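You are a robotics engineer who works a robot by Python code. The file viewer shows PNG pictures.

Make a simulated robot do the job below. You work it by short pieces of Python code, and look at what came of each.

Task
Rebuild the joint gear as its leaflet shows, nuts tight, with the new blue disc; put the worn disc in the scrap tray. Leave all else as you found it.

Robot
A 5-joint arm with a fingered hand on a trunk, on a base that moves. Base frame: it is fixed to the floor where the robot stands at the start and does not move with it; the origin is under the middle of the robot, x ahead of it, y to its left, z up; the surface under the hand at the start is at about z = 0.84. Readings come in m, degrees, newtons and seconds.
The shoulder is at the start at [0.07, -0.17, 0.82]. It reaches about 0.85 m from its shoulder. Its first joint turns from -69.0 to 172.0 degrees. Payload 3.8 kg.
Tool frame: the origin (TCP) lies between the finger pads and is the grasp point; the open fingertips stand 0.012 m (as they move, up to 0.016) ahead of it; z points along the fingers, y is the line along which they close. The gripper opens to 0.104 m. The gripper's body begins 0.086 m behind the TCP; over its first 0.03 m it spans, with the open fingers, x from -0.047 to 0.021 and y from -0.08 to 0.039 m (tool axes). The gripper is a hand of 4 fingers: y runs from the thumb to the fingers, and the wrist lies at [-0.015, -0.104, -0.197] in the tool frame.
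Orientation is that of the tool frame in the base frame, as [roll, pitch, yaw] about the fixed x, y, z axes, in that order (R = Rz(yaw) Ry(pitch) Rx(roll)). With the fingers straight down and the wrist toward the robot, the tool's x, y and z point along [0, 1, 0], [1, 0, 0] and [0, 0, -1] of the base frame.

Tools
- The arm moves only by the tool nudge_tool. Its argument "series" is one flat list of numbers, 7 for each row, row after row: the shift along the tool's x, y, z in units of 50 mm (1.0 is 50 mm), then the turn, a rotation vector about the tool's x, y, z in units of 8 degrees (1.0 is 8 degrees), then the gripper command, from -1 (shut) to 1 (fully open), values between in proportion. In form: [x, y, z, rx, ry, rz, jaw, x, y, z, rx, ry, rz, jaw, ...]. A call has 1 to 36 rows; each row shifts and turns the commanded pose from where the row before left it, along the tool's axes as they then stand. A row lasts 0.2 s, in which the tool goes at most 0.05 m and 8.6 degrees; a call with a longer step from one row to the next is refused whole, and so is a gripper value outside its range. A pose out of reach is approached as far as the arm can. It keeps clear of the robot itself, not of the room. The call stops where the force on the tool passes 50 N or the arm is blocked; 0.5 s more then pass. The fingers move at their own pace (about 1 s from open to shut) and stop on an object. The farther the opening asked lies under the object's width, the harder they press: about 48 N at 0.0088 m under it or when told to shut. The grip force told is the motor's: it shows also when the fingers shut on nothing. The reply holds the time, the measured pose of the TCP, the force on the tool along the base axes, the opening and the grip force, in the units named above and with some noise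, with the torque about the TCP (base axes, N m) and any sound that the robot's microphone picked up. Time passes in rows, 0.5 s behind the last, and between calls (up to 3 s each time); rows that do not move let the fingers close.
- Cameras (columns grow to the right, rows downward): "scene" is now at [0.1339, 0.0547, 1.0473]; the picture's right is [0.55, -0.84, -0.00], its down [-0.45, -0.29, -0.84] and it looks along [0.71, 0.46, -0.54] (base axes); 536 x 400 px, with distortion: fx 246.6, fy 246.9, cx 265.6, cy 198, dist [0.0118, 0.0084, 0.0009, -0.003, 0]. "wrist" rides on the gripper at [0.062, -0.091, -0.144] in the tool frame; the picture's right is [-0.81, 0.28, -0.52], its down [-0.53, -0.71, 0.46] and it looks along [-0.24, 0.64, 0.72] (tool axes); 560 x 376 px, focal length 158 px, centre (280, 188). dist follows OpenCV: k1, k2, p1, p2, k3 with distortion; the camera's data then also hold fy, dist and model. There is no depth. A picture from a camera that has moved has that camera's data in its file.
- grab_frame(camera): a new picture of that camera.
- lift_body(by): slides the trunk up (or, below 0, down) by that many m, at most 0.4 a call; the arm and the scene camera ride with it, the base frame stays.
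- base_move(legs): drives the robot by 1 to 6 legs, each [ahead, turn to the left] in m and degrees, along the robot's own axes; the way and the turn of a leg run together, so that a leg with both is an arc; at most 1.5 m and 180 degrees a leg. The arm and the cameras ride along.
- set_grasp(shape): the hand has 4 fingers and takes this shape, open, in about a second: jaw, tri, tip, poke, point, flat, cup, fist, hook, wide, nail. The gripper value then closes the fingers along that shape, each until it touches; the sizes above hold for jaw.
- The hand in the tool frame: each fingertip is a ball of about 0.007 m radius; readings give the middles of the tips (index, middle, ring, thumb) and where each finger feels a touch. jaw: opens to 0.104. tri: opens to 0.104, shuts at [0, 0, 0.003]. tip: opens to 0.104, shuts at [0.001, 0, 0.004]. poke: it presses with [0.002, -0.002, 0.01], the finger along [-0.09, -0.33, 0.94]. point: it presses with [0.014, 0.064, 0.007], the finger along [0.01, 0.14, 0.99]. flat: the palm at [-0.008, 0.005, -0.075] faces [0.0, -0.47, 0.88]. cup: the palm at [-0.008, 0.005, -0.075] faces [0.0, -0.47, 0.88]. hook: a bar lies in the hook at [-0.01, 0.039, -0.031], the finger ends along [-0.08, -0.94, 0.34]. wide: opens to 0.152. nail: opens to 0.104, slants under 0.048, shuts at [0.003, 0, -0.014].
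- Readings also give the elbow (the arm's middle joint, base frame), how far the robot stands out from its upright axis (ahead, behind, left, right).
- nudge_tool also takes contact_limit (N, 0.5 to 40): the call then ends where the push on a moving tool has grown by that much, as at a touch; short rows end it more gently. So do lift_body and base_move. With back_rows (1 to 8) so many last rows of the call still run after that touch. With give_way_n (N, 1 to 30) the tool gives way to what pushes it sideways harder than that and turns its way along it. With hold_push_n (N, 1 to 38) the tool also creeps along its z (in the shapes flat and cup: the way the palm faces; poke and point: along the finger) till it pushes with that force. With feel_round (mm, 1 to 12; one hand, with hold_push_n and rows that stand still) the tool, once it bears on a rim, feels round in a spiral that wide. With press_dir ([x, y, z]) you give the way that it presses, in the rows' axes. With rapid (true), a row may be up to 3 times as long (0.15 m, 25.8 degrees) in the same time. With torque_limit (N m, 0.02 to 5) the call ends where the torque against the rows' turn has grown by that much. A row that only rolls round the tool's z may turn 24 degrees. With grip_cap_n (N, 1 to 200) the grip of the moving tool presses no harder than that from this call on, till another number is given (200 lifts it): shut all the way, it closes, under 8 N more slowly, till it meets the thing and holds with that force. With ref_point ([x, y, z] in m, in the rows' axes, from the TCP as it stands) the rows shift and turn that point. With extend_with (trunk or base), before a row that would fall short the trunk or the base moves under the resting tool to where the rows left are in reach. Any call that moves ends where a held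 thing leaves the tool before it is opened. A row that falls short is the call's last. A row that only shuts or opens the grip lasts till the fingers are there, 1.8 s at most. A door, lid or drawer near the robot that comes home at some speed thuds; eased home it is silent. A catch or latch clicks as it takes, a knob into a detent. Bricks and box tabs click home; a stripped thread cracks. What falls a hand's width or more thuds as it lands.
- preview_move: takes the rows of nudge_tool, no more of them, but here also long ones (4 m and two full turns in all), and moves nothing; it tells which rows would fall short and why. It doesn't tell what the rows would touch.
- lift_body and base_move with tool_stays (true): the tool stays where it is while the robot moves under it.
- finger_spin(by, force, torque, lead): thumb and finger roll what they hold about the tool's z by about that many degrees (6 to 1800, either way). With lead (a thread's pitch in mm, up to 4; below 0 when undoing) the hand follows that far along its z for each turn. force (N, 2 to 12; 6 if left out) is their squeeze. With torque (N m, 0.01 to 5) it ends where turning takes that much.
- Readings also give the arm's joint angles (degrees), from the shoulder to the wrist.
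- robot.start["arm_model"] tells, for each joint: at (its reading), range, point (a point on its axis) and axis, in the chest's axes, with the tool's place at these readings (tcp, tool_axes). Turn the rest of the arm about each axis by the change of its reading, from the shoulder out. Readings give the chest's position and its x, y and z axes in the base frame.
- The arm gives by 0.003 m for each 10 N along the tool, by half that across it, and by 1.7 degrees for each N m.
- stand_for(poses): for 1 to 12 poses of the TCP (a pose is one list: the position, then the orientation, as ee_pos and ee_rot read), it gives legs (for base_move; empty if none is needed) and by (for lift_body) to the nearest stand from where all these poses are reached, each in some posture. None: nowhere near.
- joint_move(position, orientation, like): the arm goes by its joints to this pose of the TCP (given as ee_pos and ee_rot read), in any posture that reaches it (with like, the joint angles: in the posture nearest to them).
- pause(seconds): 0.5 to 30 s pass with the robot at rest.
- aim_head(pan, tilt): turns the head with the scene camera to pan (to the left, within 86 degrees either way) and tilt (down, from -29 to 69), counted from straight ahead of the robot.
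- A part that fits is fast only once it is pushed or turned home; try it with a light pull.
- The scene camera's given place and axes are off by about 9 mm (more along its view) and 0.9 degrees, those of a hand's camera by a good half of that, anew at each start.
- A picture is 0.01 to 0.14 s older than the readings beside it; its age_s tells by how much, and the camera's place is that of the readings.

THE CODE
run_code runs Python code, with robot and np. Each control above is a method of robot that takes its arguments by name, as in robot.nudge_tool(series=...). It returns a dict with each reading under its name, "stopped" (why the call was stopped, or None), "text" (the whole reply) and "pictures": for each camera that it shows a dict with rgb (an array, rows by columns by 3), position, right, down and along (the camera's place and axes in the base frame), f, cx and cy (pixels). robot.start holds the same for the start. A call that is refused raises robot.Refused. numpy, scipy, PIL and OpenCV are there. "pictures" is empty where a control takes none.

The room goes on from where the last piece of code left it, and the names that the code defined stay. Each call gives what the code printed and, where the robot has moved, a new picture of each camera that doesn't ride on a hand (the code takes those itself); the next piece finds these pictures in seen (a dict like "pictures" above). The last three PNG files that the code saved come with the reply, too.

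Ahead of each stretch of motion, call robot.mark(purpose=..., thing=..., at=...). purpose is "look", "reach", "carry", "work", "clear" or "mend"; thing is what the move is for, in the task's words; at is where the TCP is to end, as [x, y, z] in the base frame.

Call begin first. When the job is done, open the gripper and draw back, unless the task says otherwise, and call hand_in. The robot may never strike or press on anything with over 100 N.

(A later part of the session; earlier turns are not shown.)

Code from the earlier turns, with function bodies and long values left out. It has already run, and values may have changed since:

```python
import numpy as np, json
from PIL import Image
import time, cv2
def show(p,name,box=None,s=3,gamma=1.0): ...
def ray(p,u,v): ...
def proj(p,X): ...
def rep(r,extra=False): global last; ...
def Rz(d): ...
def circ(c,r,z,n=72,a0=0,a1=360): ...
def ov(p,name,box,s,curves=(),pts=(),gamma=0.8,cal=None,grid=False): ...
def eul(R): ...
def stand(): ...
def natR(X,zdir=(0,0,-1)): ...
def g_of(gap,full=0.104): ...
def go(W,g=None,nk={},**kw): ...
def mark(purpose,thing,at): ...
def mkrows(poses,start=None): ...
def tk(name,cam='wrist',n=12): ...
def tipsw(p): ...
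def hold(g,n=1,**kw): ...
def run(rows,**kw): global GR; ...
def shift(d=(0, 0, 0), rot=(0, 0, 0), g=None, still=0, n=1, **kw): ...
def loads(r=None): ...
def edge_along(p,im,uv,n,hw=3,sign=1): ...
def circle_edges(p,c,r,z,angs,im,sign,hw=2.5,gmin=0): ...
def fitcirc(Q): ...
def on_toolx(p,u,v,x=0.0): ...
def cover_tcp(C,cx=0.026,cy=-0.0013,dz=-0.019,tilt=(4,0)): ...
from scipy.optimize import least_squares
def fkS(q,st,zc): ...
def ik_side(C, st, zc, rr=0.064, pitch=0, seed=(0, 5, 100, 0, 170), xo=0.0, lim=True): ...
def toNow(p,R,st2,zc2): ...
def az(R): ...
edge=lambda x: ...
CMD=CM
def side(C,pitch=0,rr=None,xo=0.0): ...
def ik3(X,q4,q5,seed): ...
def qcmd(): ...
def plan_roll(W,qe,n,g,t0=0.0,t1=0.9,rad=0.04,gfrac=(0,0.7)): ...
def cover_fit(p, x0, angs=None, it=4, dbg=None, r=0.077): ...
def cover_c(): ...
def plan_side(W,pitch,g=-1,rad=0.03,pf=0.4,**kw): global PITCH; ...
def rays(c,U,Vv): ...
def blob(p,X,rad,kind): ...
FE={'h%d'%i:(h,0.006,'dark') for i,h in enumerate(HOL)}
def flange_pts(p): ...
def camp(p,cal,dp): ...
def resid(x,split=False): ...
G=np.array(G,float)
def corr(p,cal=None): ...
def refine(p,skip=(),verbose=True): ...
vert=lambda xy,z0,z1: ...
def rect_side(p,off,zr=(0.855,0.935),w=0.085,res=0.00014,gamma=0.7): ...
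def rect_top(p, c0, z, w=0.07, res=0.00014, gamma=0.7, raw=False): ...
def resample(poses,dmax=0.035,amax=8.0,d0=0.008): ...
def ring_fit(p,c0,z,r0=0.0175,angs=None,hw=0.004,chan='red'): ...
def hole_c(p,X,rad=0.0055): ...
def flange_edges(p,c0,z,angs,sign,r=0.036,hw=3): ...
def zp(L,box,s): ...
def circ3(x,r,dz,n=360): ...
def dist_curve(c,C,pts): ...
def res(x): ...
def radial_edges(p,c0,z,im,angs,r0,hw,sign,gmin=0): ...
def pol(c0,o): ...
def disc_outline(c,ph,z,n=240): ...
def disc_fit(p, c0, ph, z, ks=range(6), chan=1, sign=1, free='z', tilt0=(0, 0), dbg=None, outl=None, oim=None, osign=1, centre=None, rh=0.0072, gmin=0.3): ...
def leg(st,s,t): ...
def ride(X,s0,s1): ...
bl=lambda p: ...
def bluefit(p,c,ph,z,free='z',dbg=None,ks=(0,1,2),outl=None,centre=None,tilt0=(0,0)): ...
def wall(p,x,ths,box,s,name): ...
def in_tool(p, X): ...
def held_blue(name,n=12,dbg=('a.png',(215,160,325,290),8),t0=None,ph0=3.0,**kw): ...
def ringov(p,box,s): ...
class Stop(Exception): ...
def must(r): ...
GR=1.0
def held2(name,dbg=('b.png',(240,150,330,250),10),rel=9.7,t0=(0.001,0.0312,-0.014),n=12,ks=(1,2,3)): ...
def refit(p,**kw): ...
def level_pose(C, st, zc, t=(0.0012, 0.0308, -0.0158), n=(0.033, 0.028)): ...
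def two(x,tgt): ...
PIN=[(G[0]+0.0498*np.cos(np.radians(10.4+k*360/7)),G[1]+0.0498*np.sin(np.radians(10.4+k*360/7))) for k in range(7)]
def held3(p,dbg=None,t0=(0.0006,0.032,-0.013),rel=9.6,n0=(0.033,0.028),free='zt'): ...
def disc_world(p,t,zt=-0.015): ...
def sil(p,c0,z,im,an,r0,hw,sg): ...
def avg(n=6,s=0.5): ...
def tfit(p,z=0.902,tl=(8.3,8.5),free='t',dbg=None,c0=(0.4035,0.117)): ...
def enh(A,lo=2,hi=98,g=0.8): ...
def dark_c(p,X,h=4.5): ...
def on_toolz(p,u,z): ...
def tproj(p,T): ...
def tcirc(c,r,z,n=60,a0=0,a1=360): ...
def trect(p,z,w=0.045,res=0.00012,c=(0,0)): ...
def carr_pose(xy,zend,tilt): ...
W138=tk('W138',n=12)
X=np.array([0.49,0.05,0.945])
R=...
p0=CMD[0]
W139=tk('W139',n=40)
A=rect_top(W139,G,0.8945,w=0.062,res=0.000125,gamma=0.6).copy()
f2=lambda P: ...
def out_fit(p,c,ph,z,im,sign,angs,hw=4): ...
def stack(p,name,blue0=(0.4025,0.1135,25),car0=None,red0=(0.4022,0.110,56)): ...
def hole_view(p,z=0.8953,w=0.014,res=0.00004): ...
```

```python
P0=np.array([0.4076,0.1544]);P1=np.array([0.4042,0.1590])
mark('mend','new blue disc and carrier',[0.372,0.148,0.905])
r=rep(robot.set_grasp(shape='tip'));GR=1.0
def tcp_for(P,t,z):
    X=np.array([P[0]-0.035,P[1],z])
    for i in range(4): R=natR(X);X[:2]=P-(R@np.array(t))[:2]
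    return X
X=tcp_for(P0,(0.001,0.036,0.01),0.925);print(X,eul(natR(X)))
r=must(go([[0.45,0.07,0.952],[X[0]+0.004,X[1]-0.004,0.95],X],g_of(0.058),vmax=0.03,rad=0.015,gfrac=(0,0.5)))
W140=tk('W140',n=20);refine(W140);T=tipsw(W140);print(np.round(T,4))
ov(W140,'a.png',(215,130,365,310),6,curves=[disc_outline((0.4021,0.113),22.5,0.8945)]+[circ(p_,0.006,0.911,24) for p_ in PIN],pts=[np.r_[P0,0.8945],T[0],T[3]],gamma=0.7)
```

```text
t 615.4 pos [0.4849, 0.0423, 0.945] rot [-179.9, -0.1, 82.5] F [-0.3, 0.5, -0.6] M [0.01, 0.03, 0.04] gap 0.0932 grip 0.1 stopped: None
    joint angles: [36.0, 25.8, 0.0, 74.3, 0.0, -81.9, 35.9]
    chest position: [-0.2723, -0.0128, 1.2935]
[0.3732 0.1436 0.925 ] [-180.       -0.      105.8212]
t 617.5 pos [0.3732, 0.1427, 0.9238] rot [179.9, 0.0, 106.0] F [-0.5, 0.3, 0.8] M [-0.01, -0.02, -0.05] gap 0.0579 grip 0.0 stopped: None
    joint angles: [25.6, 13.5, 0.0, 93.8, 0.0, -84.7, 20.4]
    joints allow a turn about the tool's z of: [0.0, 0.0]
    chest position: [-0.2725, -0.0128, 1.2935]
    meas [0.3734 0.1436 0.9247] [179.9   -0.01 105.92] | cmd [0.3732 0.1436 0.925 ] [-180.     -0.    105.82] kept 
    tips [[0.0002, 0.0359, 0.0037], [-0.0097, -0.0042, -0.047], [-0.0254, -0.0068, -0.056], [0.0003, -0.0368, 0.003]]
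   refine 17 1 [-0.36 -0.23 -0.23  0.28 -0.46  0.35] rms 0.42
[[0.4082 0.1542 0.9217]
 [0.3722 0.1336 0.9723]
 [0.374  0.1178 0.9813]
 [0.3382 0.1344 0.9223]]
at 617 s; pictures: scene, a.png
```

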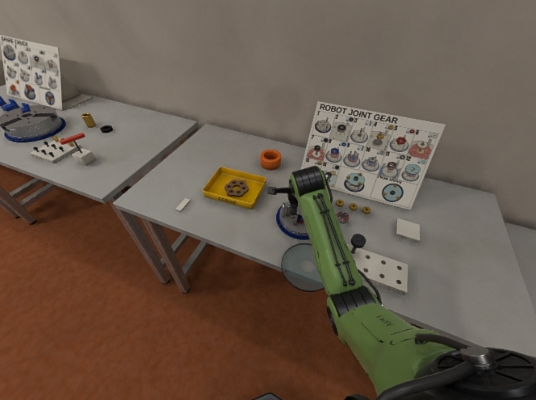

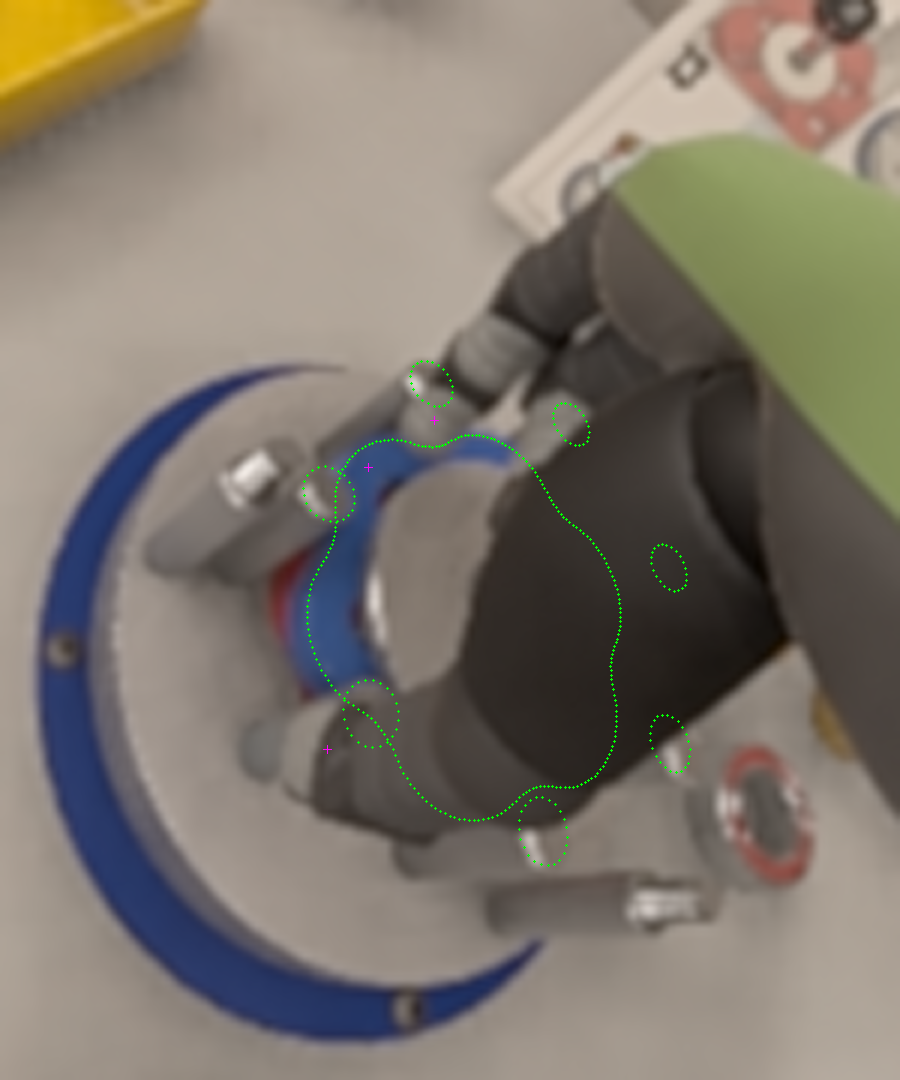

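```python
X=CMD[0]+[-0.0004,0.0003,0]
r=must(go([[X[0],X[1],0.9085]],GR,vmax=0.008))
W141=tk('W141',n=12)
r=shift((0,0,-0.0048),n=8,contact_limit=1.3);r,T=avg(2);print(T)
W142=tk('W142',n=12)
ims=[]
for p in (W141,W142):
    refine(p);ims.append(ov(p,None,(235,150,335,290),7,curves=[disc_outline((0.4021,0.113),22.5,0.8945),circ((0.4021,0.1092),0.0356,0.902)],gamma=0.7))
Image.fromarray(np.hstack(ims)).save('a.png')
```

```text
t 618.7 pos [0.3719, 0.1452, 0.9092] rot [-180.0, 0.0, 106.5] F [0.0, 0.6, -0.5] M [-0.02, -0.03, -0.03] gap 0.0579 grip 0.1 stopped: None
    joint angles: [24.4, 13.2, 0.0, 92.1, 0.0, -81.7, 20.2]
    joints allow a turn about the tool's z of: [0.0, 0.0]
    chest position: [-0.2725, -0.0127, 1.2935]
    meas [0.3725 0.1447 0.9085] [179.93  -0.01 106.41] | cmd [0.3728 0.1439 0.9085] [-180.     -0.    106.33] kept 
    tips [[0.0002, 0.0359, 0.0037], [-0.0097, -0.0042, -0.047], [-0.0254, -0.0068, -0.056], [0.0003, -0.0368, 0.003]]
t 621.2 pos [0.3728, 0.1445, 0.9068] rot [-180.0, 0.0, 106.5] F [-0.1, 0.9, 1.4] M [-0.01, -0.04, 0.0] gap 0.0581 grip 0.0 stopped: stopped in row 7: the force on the tool changed by as much as was asked; the commanded pose now lies on the row's line, as far along as the tool got
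    touch: [[0.0023, 0.0391, 0.0121], -, -, -]
    joint angles: [24.3, 13.2, 0.0, 91.8, 0.0, -81.4, 20.2]
    joints allow a turn about the tool's z of: [0.0, 0.0]
    chest position: [-0.2726, -0.0127, 1.2935]
    stopped in row 7: the force on the tool changed by as much as was asked; the commanded pose now lies on the row's line, as far along as the tool got
    meas [0.3731 0.1447 0.9064] [179.94  -0.02 106.45] | cmd [0.3728 0.1436 0.906 ] [180.     0.03 106.33] read 
    tips [[0.0002, 0.0359, 0.0037], [-0.0097, -0.0042, -0.047], [-0.0254, -0.0068, -0.056], [0.0003, -0.0368, 0.003]]
F [-0.18  0.05  1.38] toolF [ 0.1  -0.16 -1.39] toolM [-0.032  0.022 -0.01 ] pos [0.3729 0.1445 0.907 ]
[[[0.0018, 0.0391, 0.0118], None, None, None], [[0.0025, 0.0394, 0.0124], None, None, None]]
   refine 14 0 [-0.39  0.2  -0.37 -0.41 -0.54 -0.03] rms 0.45
   refine 14 1 [-0.96 -0.5  -0.36  0.43 -0.72  0.46] rms 0.64
at 622 s; pictures: scene, a.png
```

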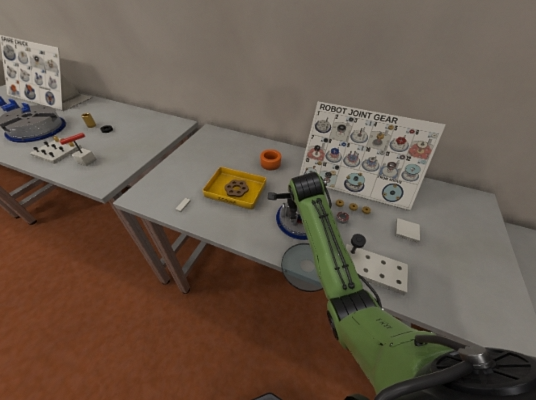

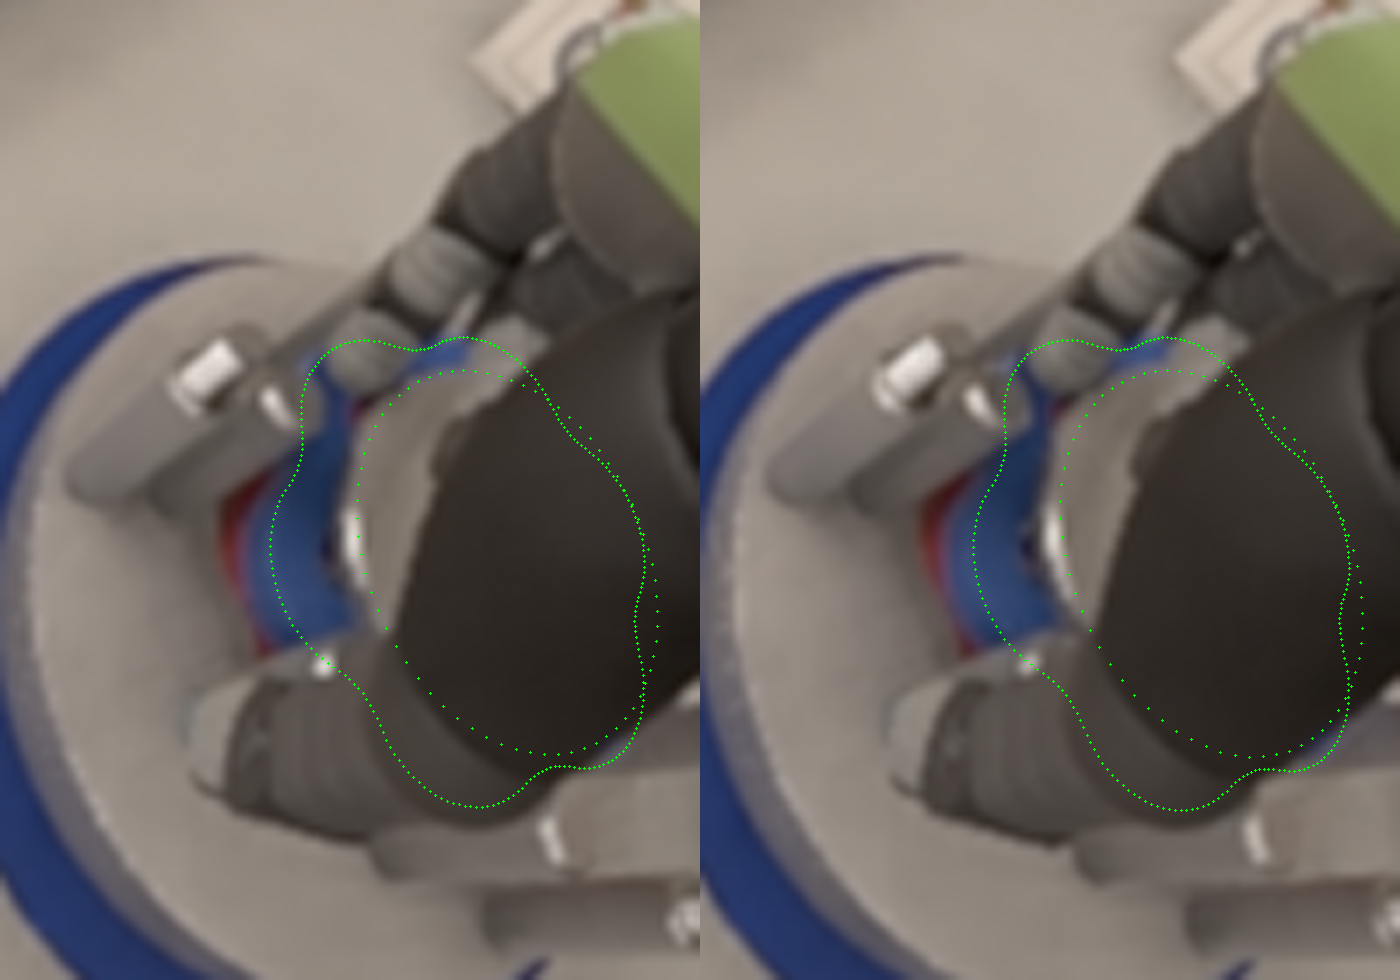

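```python
R=CMD[1];p0=CMD[0];d=np.array([-0.0026,0.0032,0]);dz=np.array([0,0,-0.0008])
r=run(mkrows([(p0+dz,R,GR)]+[(p0+dz+d*k/4,R,GR) for k in (1,2,3,4)]));r,T=avg(2);print(T)
W143=tk('W143',n=16)
ims=[]
for p,b in ((W142,None),(W143,None)):
    refine(p);ims.append(ov(p,None,(235,150,335,290),7,curves=[disc_outline((0.4027,0.1173),27.9,0.8945),circ(G,0.0356,0.902)],gamma=0.7))
Image.fromarray(np.hstack(ims)).save('a.png')
Image.fromarray(np.hstack([rect_top(p,G,0.8945,w=0.07,res=0.0002,gamma=0.6) for p in (W142,W143)])).save('b.png')
```

```text
t 624.2 pos [0.3704, 0.1468, 0.9053] rot [179.9, -0.3, 106.7] F [0.2, 0.1, 1.4] M [-0.01, -0.05, 0.0] gap 0.0583 grip 0.1 stopped: None
    touch: [[0.0039, 0.0396, 0.0124], -, -, -]
    joint angles: [24.2, 12.9, 0.0, 92.1, 0.0, -81.4, 20.2]
    joints allow a turn about the tool's z of: [0.0, 0.0]
    chest position: [-0.2726, -0.0128, 1.2935]
    meas [0.3701 0.1468 0.9058] [179.9   -0.3  106.64] | cmd [0.3702 0.1468 0.9052] [180.     0.03 106.33] kept 
    tips [[0.0003, 0.0365, 0.004], [-0.0097, -0.0042, -0.047], [-0.0254, -0.0068, -0.056], [0.0003, -0.0368, 0.003]]
F [-0.04 -0.3   1.59] toolF [-0.28 -0.12 -1.59] toolM [-0.041 -0.002  0.   ] pos [0.3702 0.1469 0.905 ]
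[[[0.0031, 0.039, 0.0116], None, None, None], [[0.0026, 0.0394, 0.0114], None, None, None]]
   refine 14 1 [-0.96 -0.5  -0.36  0.43 -0.72  0.46] rms 0.64
   refine 17 1 [ 0.59  0.01 -0.21 -0.09  0.45 -0.12] rms 0.43
at 625 s; pictures: scene, a.png, b.png
```

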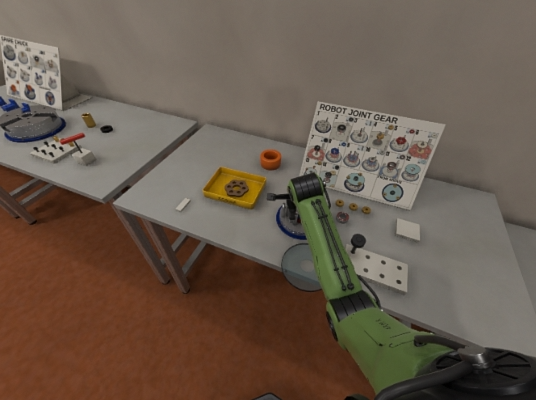

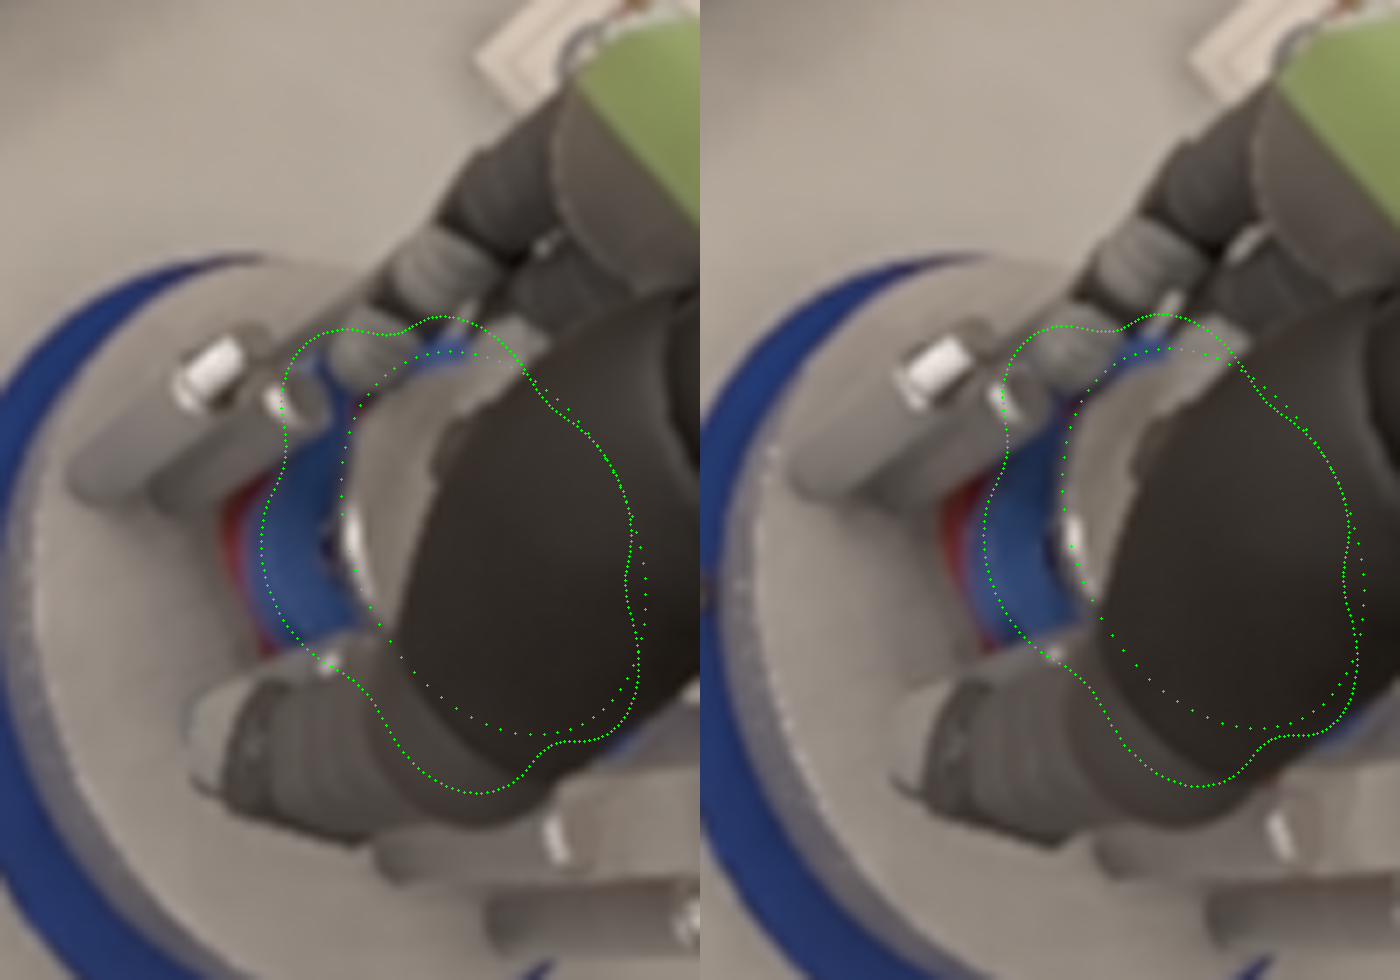

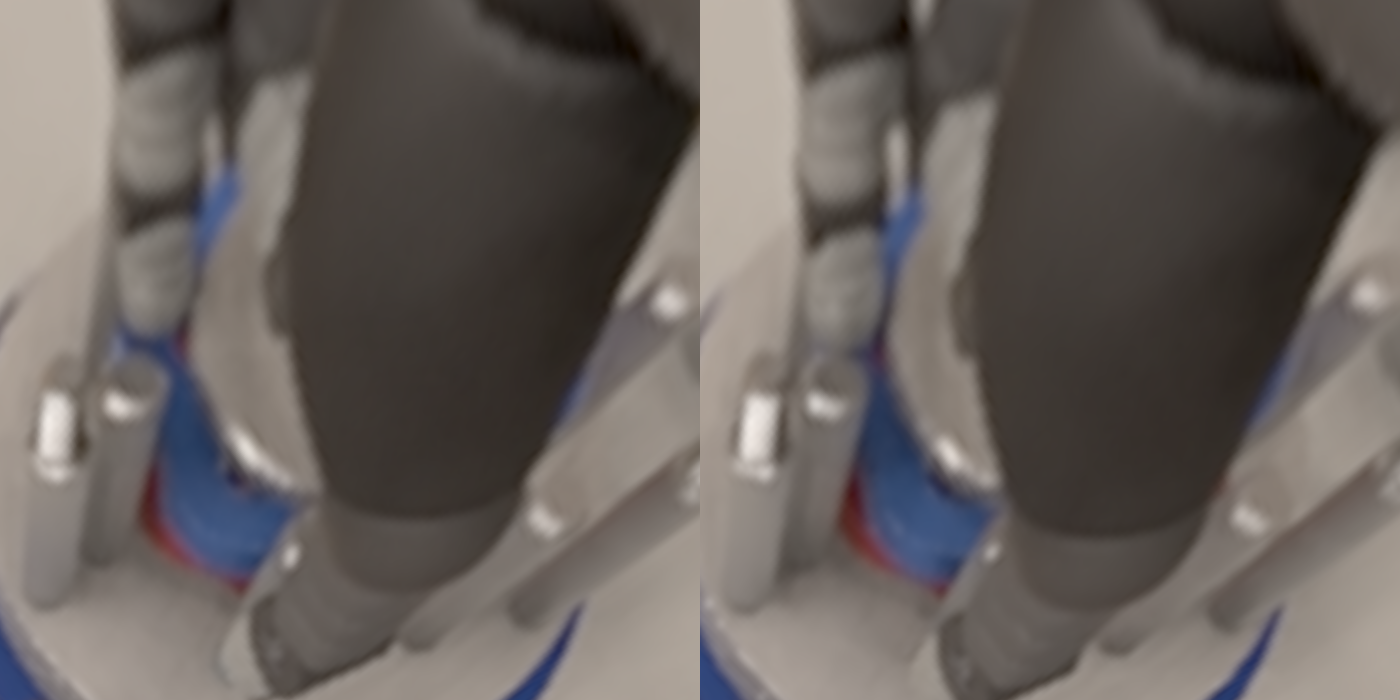

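```python
V1=np.array([0.4212,0.0670]);TI=(0.0003,0.040,0.0035)
X=tcp_for(V1,TI,0.8950);print(X,eul(natR(X)))
mark('mend','new blue disc and carrier',X)
p0=CMD[0]
r=must(go([[p0[0],p0[1],0.948],[X[0],X[1],0.948],[X[0],X[1],0.928]],g_of(0.066),vmax=0.025,rad=0.012,gfrac=(0.3,0.7)))
W144=tk('W144',n=20);refine(W144);T=tipsw(W144);print(np.round(T,4))
a=W144['rgb'].astype(float);print(out_fit(W144,(0.4021,0.113),22.5,0.8945,a[...,2]-a[...,0],-1,np.arange(0,200,3)))
ov(W144,'a.png',(165,150,345,330),6,curves=[disc_outline((0.4021,0.113),22.5,0.8945),circ((0.4021,0.1092),0.0356,0.902)]+[circ(p_,0.006,0.911,24) for p_ in PIN],pts=[np.r_[V1,0.8915],T[0],T[3]],gamma=0.7)
```

```text
[0.3812 0.0654 0.895 ] [180.      -0.      91.8604]
t 627.9 pos [0.3809, 0.066, 0.9276] rot [179.9, -0.1, 90.2] F [-0.8, -0.5, 0.2] M [0.01, 0.01, -0.04] gap 0.0661 grip 0.1 stopped: None
    joint angles: [20.8, 22.1, 0.0, 99.4, 0.0, -90.1, 35.9]
    joints allow a turn about the tool's z of: [0.0, 0.0]
    chest position: [-0.2723, -0.0128, 1.2935]
    meas [0.3811 0.0663 0.9282] [179.9   -0.13  90.14] | cmd [0.3812 0.0654 0.928 ] [180.     0.    90.17] kept 
    tips [[0.001, 0.04, 0.0046], [-0.0097, -0.0042, -0.047], [-0.0254, -0.0068, -0.056], [-0.0005, -0.0407, 0.0031]]
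   refine 16 0 [ 0.63 -0.37  0.16  0.51  1.5   0.15] rms 3.07
[[0.4205 0.0677 0.924 ]
 [0.3763 0.0568 0.9755]
 [0.3737 0.041  0.9844]
 [0.3398 0.066  0.9253]]
(array([ 0.4019,  0.1145, 22.3402]), 0.76, 61)
at 628 s; pictures: scene, a.png
```

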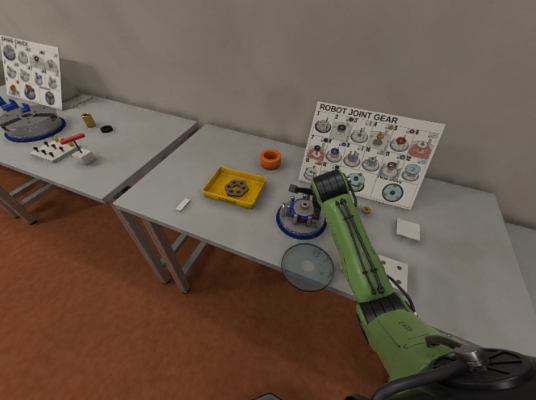

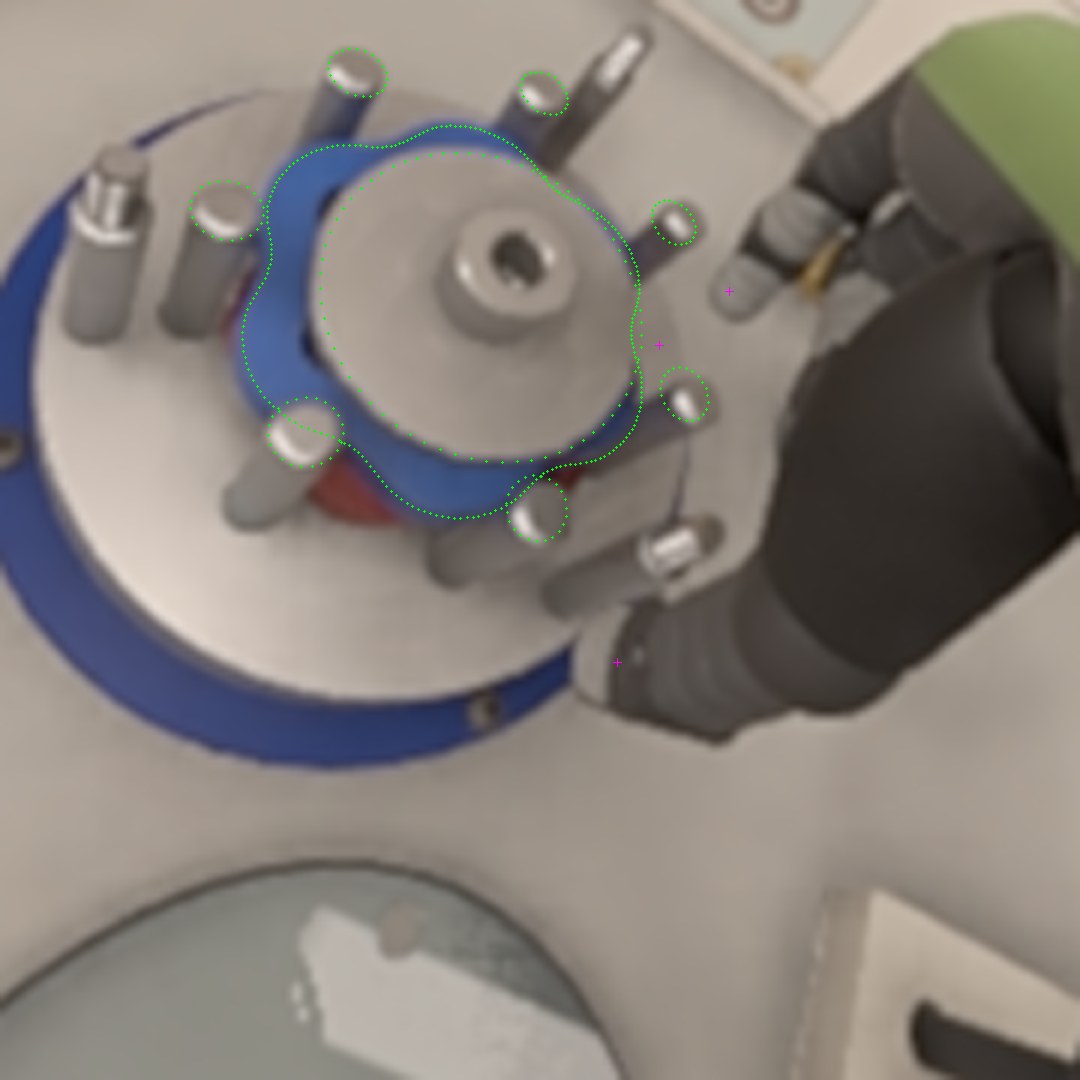

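```python
X=CMD[0].copy();X[2]=0.8958
r=must(go([X],GR,vmax=0.008,nk=dict(contact_limit=2.5)));loads()
def look_stack(name,b0,c0=None,n=16,angs=np.arange(20,215,3)):
    p=tk(name,n=n);refine(p);a=p['rgb'].astype(float)
    b=out_fit(p,b0[:2],b0[2],0.8945,a[...,2]-a[...,0],-1,np.arange(0,100,3),hw=3)
    print('  blue far side',b,' index',np.round(tipsw(p)[0],4));return p
W145=look_stack('W145',(0.4021,0.113,22.5))
R=CMD[1];p0=CMD[0]
path=[(-0.0008,0.0018),(0.0002,0.0032),(0.0012,0.0046),(0.0021,0.006)]
r=run(mkrows([(p0+[d[0],d[1],0],R,GR) for d in path]),contact_limit=4);loads()
W146=look_stack('W146',(0.4018,0.1152,26))
ims=[ov(p,None,(180,145,300,265),6,curves=[disc_outline((0.4027,0.1173),27.9,0.8945),circ(G,0.0356,0.902)]+[circ(p_,0.006,0.911,24) for p_ in PIN],gamma=0.7) for p in (W145,W146)]
Image.fromarray(np.hstack(ims)).save('a.png')
```

```text
t 629.6 pos [0.3824, 0.0666, 0.8965] rot [179.9, -0.1, 91.7] F [1.2, 0.1, -0.1] M [-0.04, -0.01, 0.0] gap 0.0661 grip 0.1 stopped: None
    joint angles: [18.5, 21.4, 0.0, 95.9, 0.0, -84.0, 35.3]
    joints allow a turn about the tool's z of: [0.0, 0.0]
    chest position: [-0.2724, -0.0127, 1.2935]
    meas [0.3821 0.0665 0.8963] [179.93  -0.12  91.72] | cmd [0.3812 0.0654 0.8958] [-180.     -0.     91.84] kept 
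    tips [[0.001, 0.04, 0.0046], [-0.0097, -0.0042, -0.047], [-0.0254, -0.0068, -0.056], [-0.0005, -0.0407, 0.0031]]
    tool F [0.06 1.2  0.1 ] tool M [-0.009 -0.04   0.   ]
   refine 15 0 [-0.18  0.19 -0.16 -0.16 -0.32 -0.1 ] rms 3.0
  blue far side (array([ 0.403 ,  0.1141, 23.3291]), 0.22, 30)  index [0.4223 0.0684 0.8918]
t 631.5 pos [0.3825, 0.071, 0.8965] rot [-179.8, -0.5, 91.9] F [0.1, 0.9, 0.6] M [0.04, -0.01, 0.03] gap 0.0663 grip 0.1 stopped: None
    joint angles: [19.1, 20.9, 0.0, 95.2, 0.0, -83.9, 35.0]
    joints allow a turn about the tool's z of: [0.0, 0.0]
    chest position: [-0.2724, -0.0128, 1.2935]
    meas [0.3824 0.0712 0.8966] [-179.79   -0.46   91.92] | cmd [0.3833 0.0714 0.8958] [-180.     -0.     91.84] kept 
    tips [[0.001, 0.04, 0.0046], [-0.0097, -0.0042, -0.047], [-0.0254, -0.0068, -0.056], [-0.0005, -0.0407, 0.0031]]
    tool F [ 0.9   0.13 -0.6 ] tool M [-0.011  0.04  -0.03 ]
   refine 14 0 [ 0.69 -0.03 -1.21  0.12 -0.04 -0.03] rms 2.91
  blue far side (array([ 0.4029,  0.1143, 23.3735]), 0.24, 29)  index [0.4221 0.0737 0.893 ]
at 632 s; pictures: scene, a.png
```

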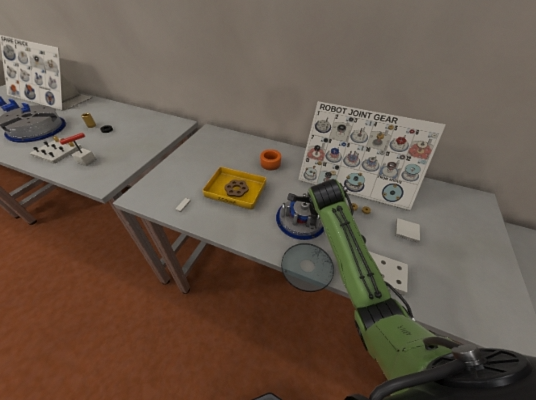

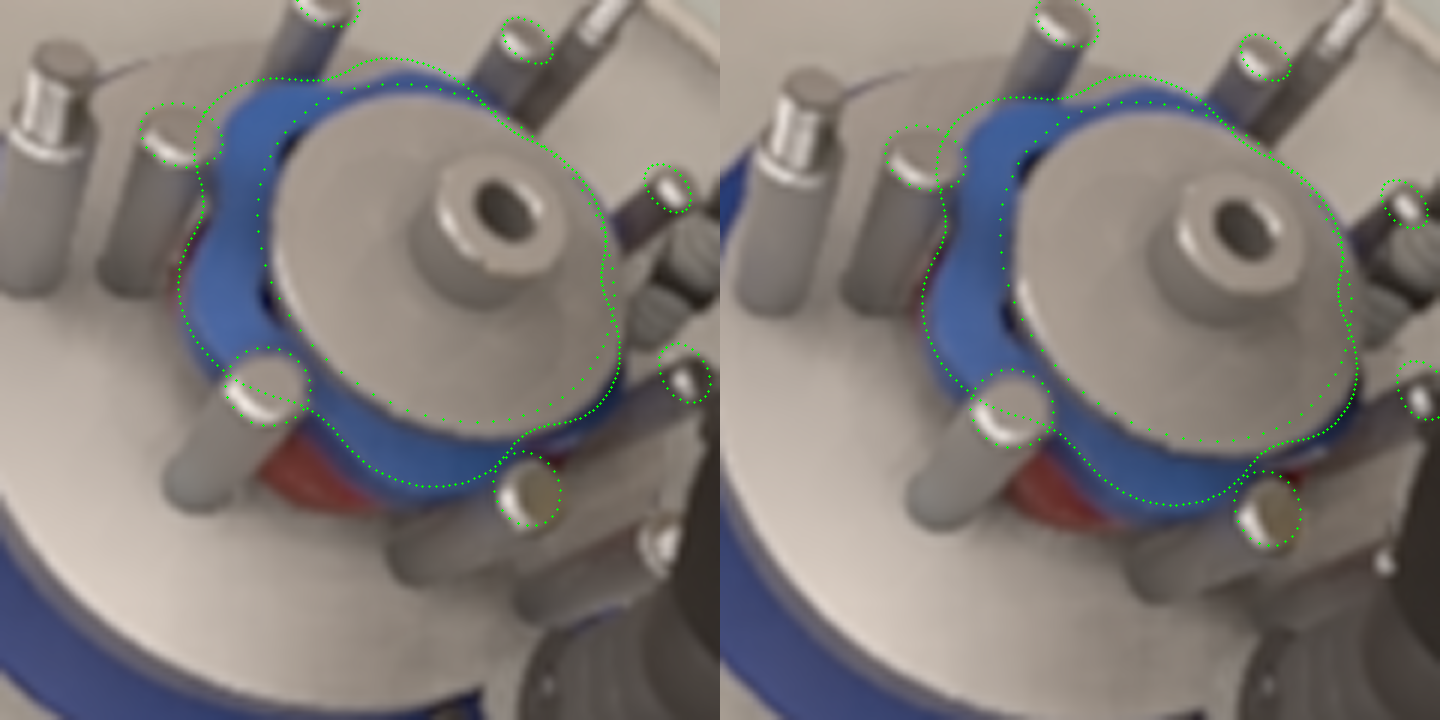

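```python
R=CMD[1];p0=CMD[0]
path=[(0.0005,0.001),(0.001,0.002),(0.0012,0.0026)]
r=run(mkrows([(p0+[d[0],d[1],0],R,GR) for d in path]),contact_limit=4);r,T=avg(2);print(T)
W147=look_stack('W147',(0.4025,0.1152,25))
ims=[ov(p,None,(180,145,320,265),5,curves=[disc_outline((0.4027,0.1173),27.9,0.8945),circ(G,0.0356,0.902)]+[circ(p_,0.006,0.911,24) for p_ in PIN],pts=[tipsw(p)[0]],gamma=0.7) for p in (W146,W147)]
Image.fromarray(np.hstack(ims)).save('a.png')
```

```text
t 632.4 pos [0.385, 0.0745, 0.8968] rot [-179.7, -0.6, 92.0] F [0.1, 0.0, -0.2] M [0.0, -0.05, 0.02] gap 0.0664 grip 0.0 stopped: None
    joint angles: [19.7, 20.7, 0.0, 94.5, 0.0, -83.6, 34.8]
    joints allow a turn about the tool's z of: [0.0, 0.0]
    chest position: [-0.2724, -0.0128, 1.2935]
    meas [0.3853 0.0741 0.8966] [-179.71   -0.58   92.02] | cmd [0.3845 0.074  0.8958] [-180.     -0.     91.84] kept 
    tips [[0.001, 0.04, 0.0046], [-0.0097, -0.0042, -0.047], [-0.0254, -0.0068, -0.056], [-0.0005, -0.0407, 0.0031]]
F [-0.04 -0.15  0.36] toolF [-0.15 -0.04 -0.36] toolM [-0.01  -0.005  0.01 ] pos [0.3849 0.0745 0.8966]
[None, None]
   refine 15 0 [-0.59  0.16 -0.22 -0.16 -0.67 -0.05] rms 2.54
  blue far side (array([ 0.4026,  0.1159, 26.0096]), 0.46, 30)  index [0.4256 0.0762 0.8914]
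at 634 s; pictures: scene, a.png
```

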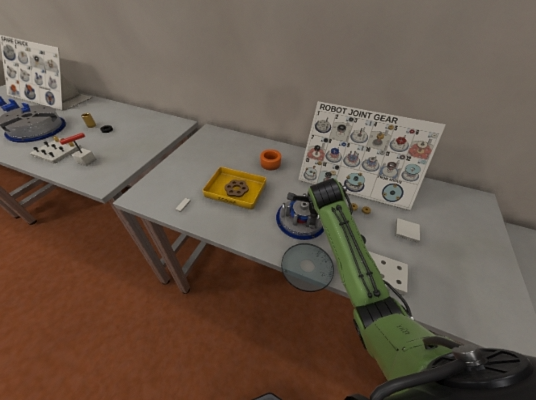

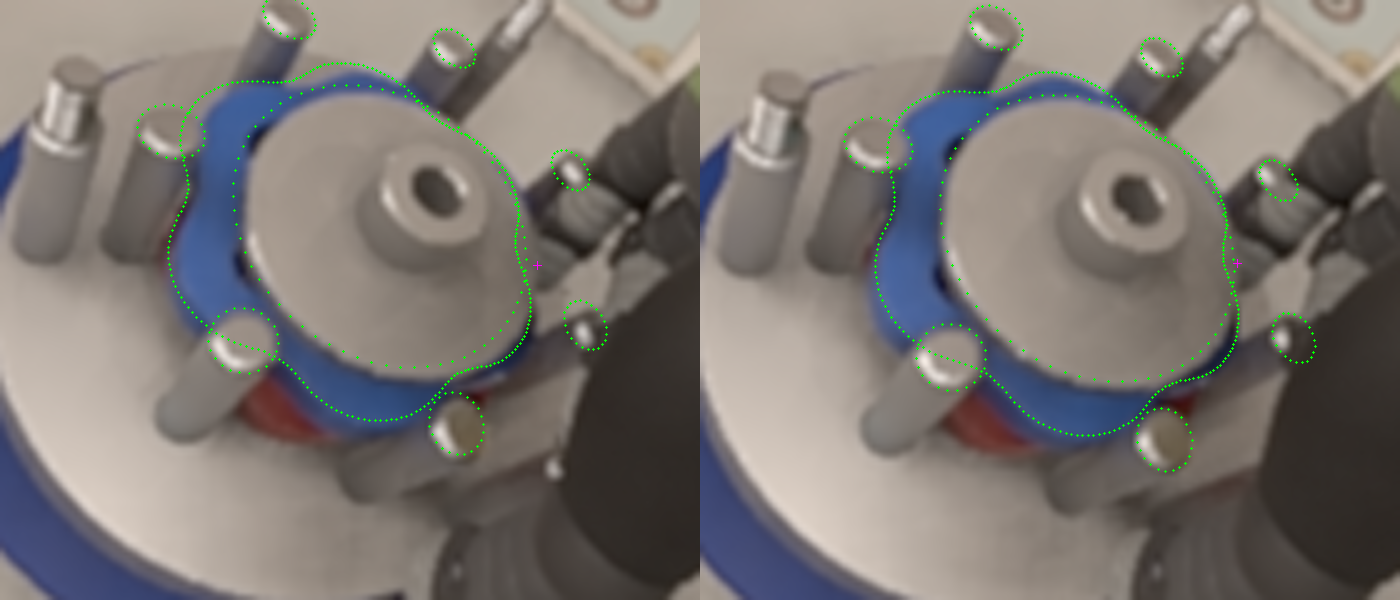

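```python
def car_fit(p,c0,z=0.902,angs=np.arange(-40,110,5),r=0.0356):
    a=p['rgb'].astype(float);c0=np.array(c0)
    for it in range(3):
        o=radial_edges(p,c0,z,a[...,0],angs,r,0.003 if it==0 else 0.002,-1);o=o[o[:,2]>0.4*np.percentile(o[:,2],75)];Q=np.c_[c0[0]+o[:,1]*np.cos(np.radians(o[:,0])),c0[1]+o[:,1]*np.sin(np.radians(o[:,0]))]
        f=least_squares(lambda x:(np.linalg.norm(Q-x,axis=1)-r)/0.0003,c0,loss='soft_l1',x_scale=0.001);c0=f.x
    return np.round(c0,4),round(float(np.std(f.fun)*0.3),2),len(Q)
for p in (W144,W145,W146,W147):
    refine(p,skip=tuple(FE),verbose=False);a=p['rgb'].astype(float)
    print(car_fit(p,(0.4024,0.112),angs=np.arange(10,100,4)),out_fit(p,(0.4026,0.115),25,0.8945,a[...,2]-a[...,0],-1,np.r_[np.arange(15,100,2)],hw=3),
      out_fit(p,(0.4026,0.115),25,0.8855,a[...,2]-a[...,0],-1,np.r_[np.arange(130,156,2),np.arange(178,204,2)],hw=3))
    u=dark_c(p,[0.4024,0.112,0.918],6);c=corr(p);d=ray(c,*u);o=np.array(c['position']);print('     hub hole',np.round(o+d*(0.918-o[2])/d[2],4))
u=dark_c(W139,[0.4024,0.109,0.918],9);c=corr(W139);d=ray(c,*u);o=np.array(c['position']);print(np.round(o+d*(0.918-o[2])/d[2],4))
Image.fromarray(np.hstack([rect_top(p,G,0.8945,w=0.06,res=0.00017,gamma=0.6) for p in (W146,W147)])).save('a.png')
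```

```text
(array([0.4026, 0.111 ]), 0.21, 23) (array([ 0.4028,  0.1143, 23.3434]), 0.19, 43) (array([ 0.4027,  0.1138, 24.9355]), 0.28, 25)
     hub hole [0.4023 0.1112 0.918 ]
(array([0.4024, 0.111 ]), 0.19, 23) (array([ 0.4029,  0.1141, 23.2873]), 0.24, 43) (array([ 0.4025,  0.1139, 25.1665]), 0.28, 25)
     hub hole [0.4012 0.1113 0.918 ]
(array([0.4022, 0.1112]), 0.16, 23) (array([ 0.4029,  0.1143, 23.4753]), 0.23, 43) (array([ 0.4023,  0.1138, 25.411 ]), 0.29, 25)
     hub hole [0.4013 0.1114 0.918 ]
(array([0.4021, 0.113 ]), 0.16, 23) (array([ 0.4025,  0.1159, 25.8411]), 0.46, 43) (array([ 0.4022,  0.1161, 27.6407]), 0.44, 26)
     hub hole [0.4012 0.1134 0.918 ]
[0.401  0.1105 0.918 ]
at 634 s; pictures: a.png
```

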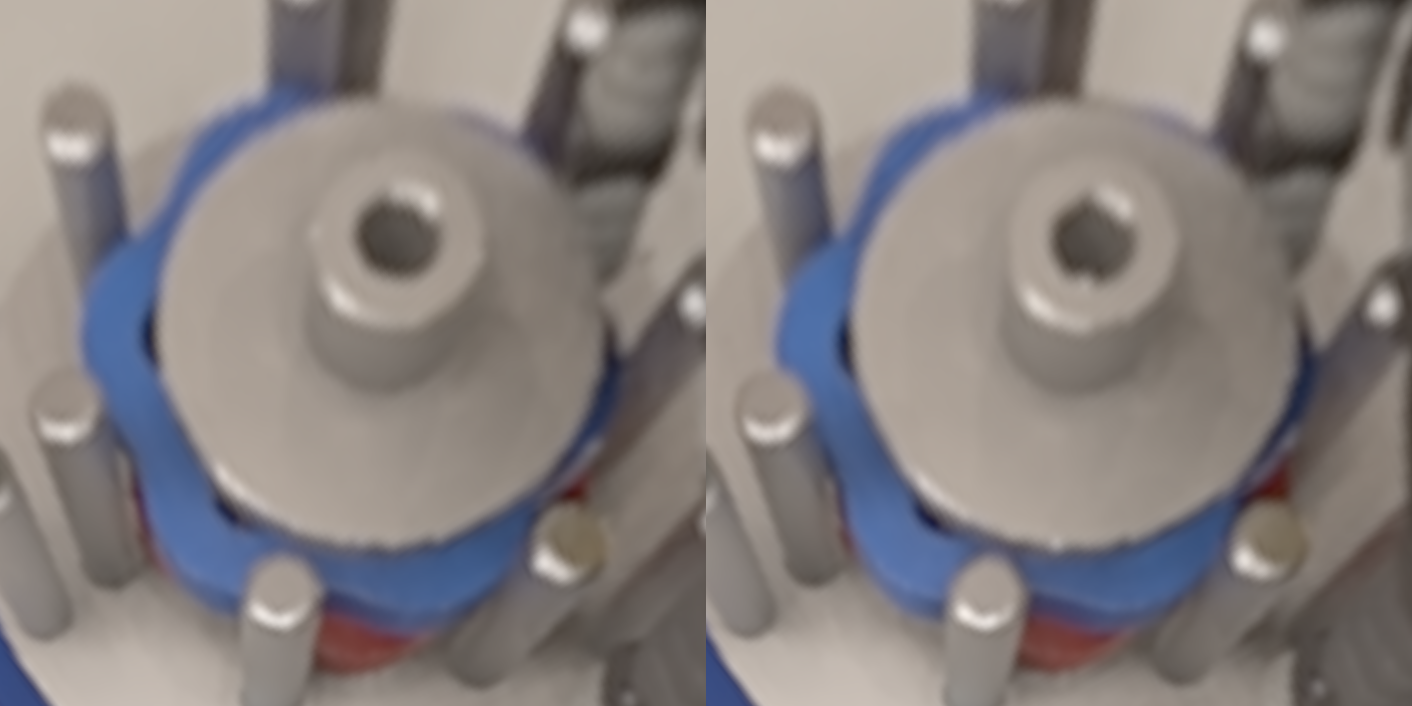

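```python
R=CMD[1];p0=CMD[0]
path=[(0.0006,0.0008),(0.0013,0.0017)]
r=run(mkrows([(p0+[d[0],d[1],0],R,GR) for d in path]),contact_limit=4)
W148=tk('W148',n=20)
def near_fit(p):
    refine(p,skip=tuple(FE),verbose=False);a=p['rgb'].astype(float)
    print(car_fit(p,(0.4024,0.1135),angs=np.arange(10,100,4)),out_fit(p,(0.4026,0.1165),27,0.8945,a[...,2]-a[...,0],-1,np.r_[np.arange(15,100,2)],hw=3),
      out_fit(p,(0.4026,0.1165),27,0.8855,a[...,2]-a[...,0],-1,np.r_[np.arange(130,156,2),np.arange(178,204,2)],hw=3))
near_fit(W148)
ov(W148,'a.png',(180,145,320,275),7,curves=[disc_outline((0.4027,0.1173),27.9,0.8945),circ(G,0.0356,0.902)]+[circ(p_,0.006,0.911,24) for p_ in PIN],gamma=0.7);None
```

```text
t 634.5 pos [0.3848, 0.0747, 0.8959] rot [-179.7, -0.7, 92.0] F [0.0, -1.5, 0.2] M [0.0, -0.01, -0.03] gap 0.0664 grip 0.1 stopped: None
    joint angles: [19.9, 20.6, 0.0, 94.1, 0.0, -83.5, 34.7]
    joints allow a turn about the tool's z of: [0.0, 0.0]
    chest position: [-0.2724, -0.0128, 1.2935]
    meas [0.3859 0.0747 0.8959] [-179.7    -0.67   92.04] | cmd [0.3858 0.0757 0.8958] [-180.     -0.     91.84] kept 
    tips [[0.001, 0.04, 0.0046], [-0.0097, -0.0042, -0.047], [-0.0254, -0.0068, -0.056], [-0.0005, -0.0407, 0.0031]]
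(array([0.4015, 0.1136]), 0.23, 23) (array([ 0.4016,  0.1167, 26.5291]), 0.46, 43) (array([ 0.4015,  0.1165, 29.1975]), 0.34, 26)
at 635 s; pictures: scene, a.png
```

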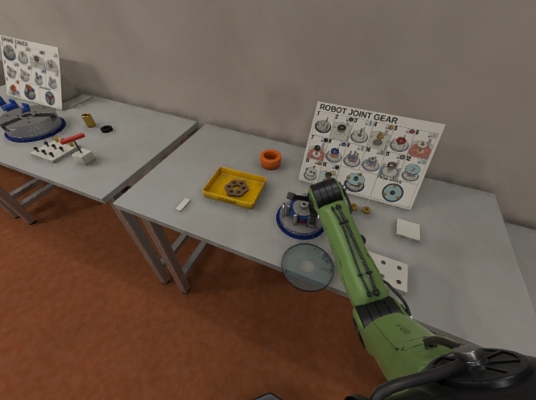

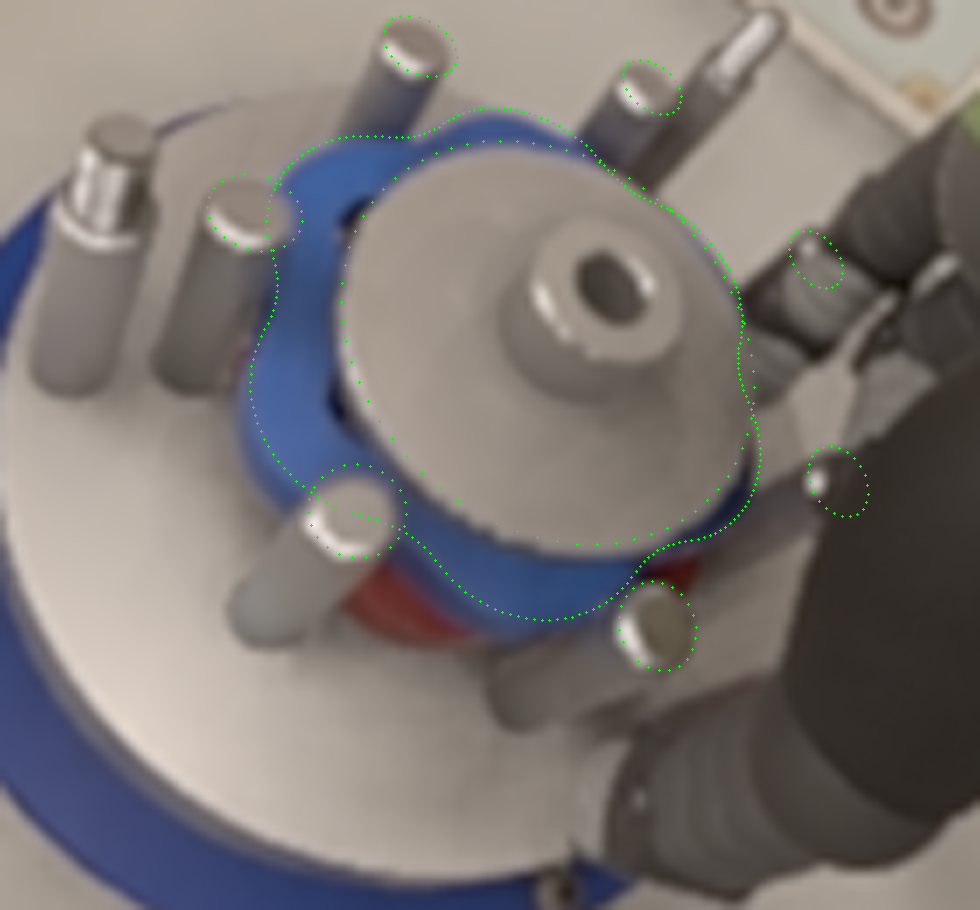

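```python
p0=CMD[0];X=np.array([0.4812,0.0385,0.948])
mark('look','carrier and cams of the joint gear',X)
r=must(go([p0+[-0.0015,-0.004,0.004],[p0[0]-0.0015,p0[1]-0.005,0.95],X],g_of(0.06),vmax=0.022,rad=0.008,gfrac=(0.6,1.0)))
W149=tk('W149',n=60);refine(W149);print(corr(W149)['position'])
_=stack(W149,'a.png',blue0=(0.402,0.1168,27.5),car0=(0.402,0.1138),red0=(0.4022,0.111,58))
Image.fromarray(hole_view(W149)).save('b.png')
```

```text
t 637.4 pos [0.4804, 0.0397, 0.948] rot [-179.7, 0.0, 81.8] F [0.7, -0.2, 0.2] M [-0.01, -0.03, 0.01] gap 0.061 grip 0.1 stopped: None
    joint angles: [35.5, 25.9, 0.0, 75.7, 0.0, -83.2, 36.6]
    joints allow a turn about the tool's z of: [0.0, 0.0]
    chest position: [-0.2722, -0.0126, 1.2935]
    meas [0.4803 0.0398 0.9474] [-179.67   -0.02   81.81] | cmd [0.4812 0.0385 0.948 ] [180.    -0.    81.97] kept 
    tips [[0.0002, 0.0374, 0.0032], [-0.0097, -0.0042, -0.047], [-0.0254, -0.0068, -0.056], [-0.0003, -0.038, 0.0024]]
   refine 14 1 [ 1.37  0.04 -0.05 -0.12  1.28  0.57] rms 0.75
[0.4038 0.1177 1.0953]
blue (array([ 0.4015,  0.1165, 27.9562]), 0.36, 104)
red (array([ 0.402 ,  0.1114, 56.0106]), 0.3, 33)
carrier (array([0.4018, 0.1129, 0.0356]), np.float64(0.00024988915645686655))
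at 637 s; pictures: scene, a.png, b.png
```

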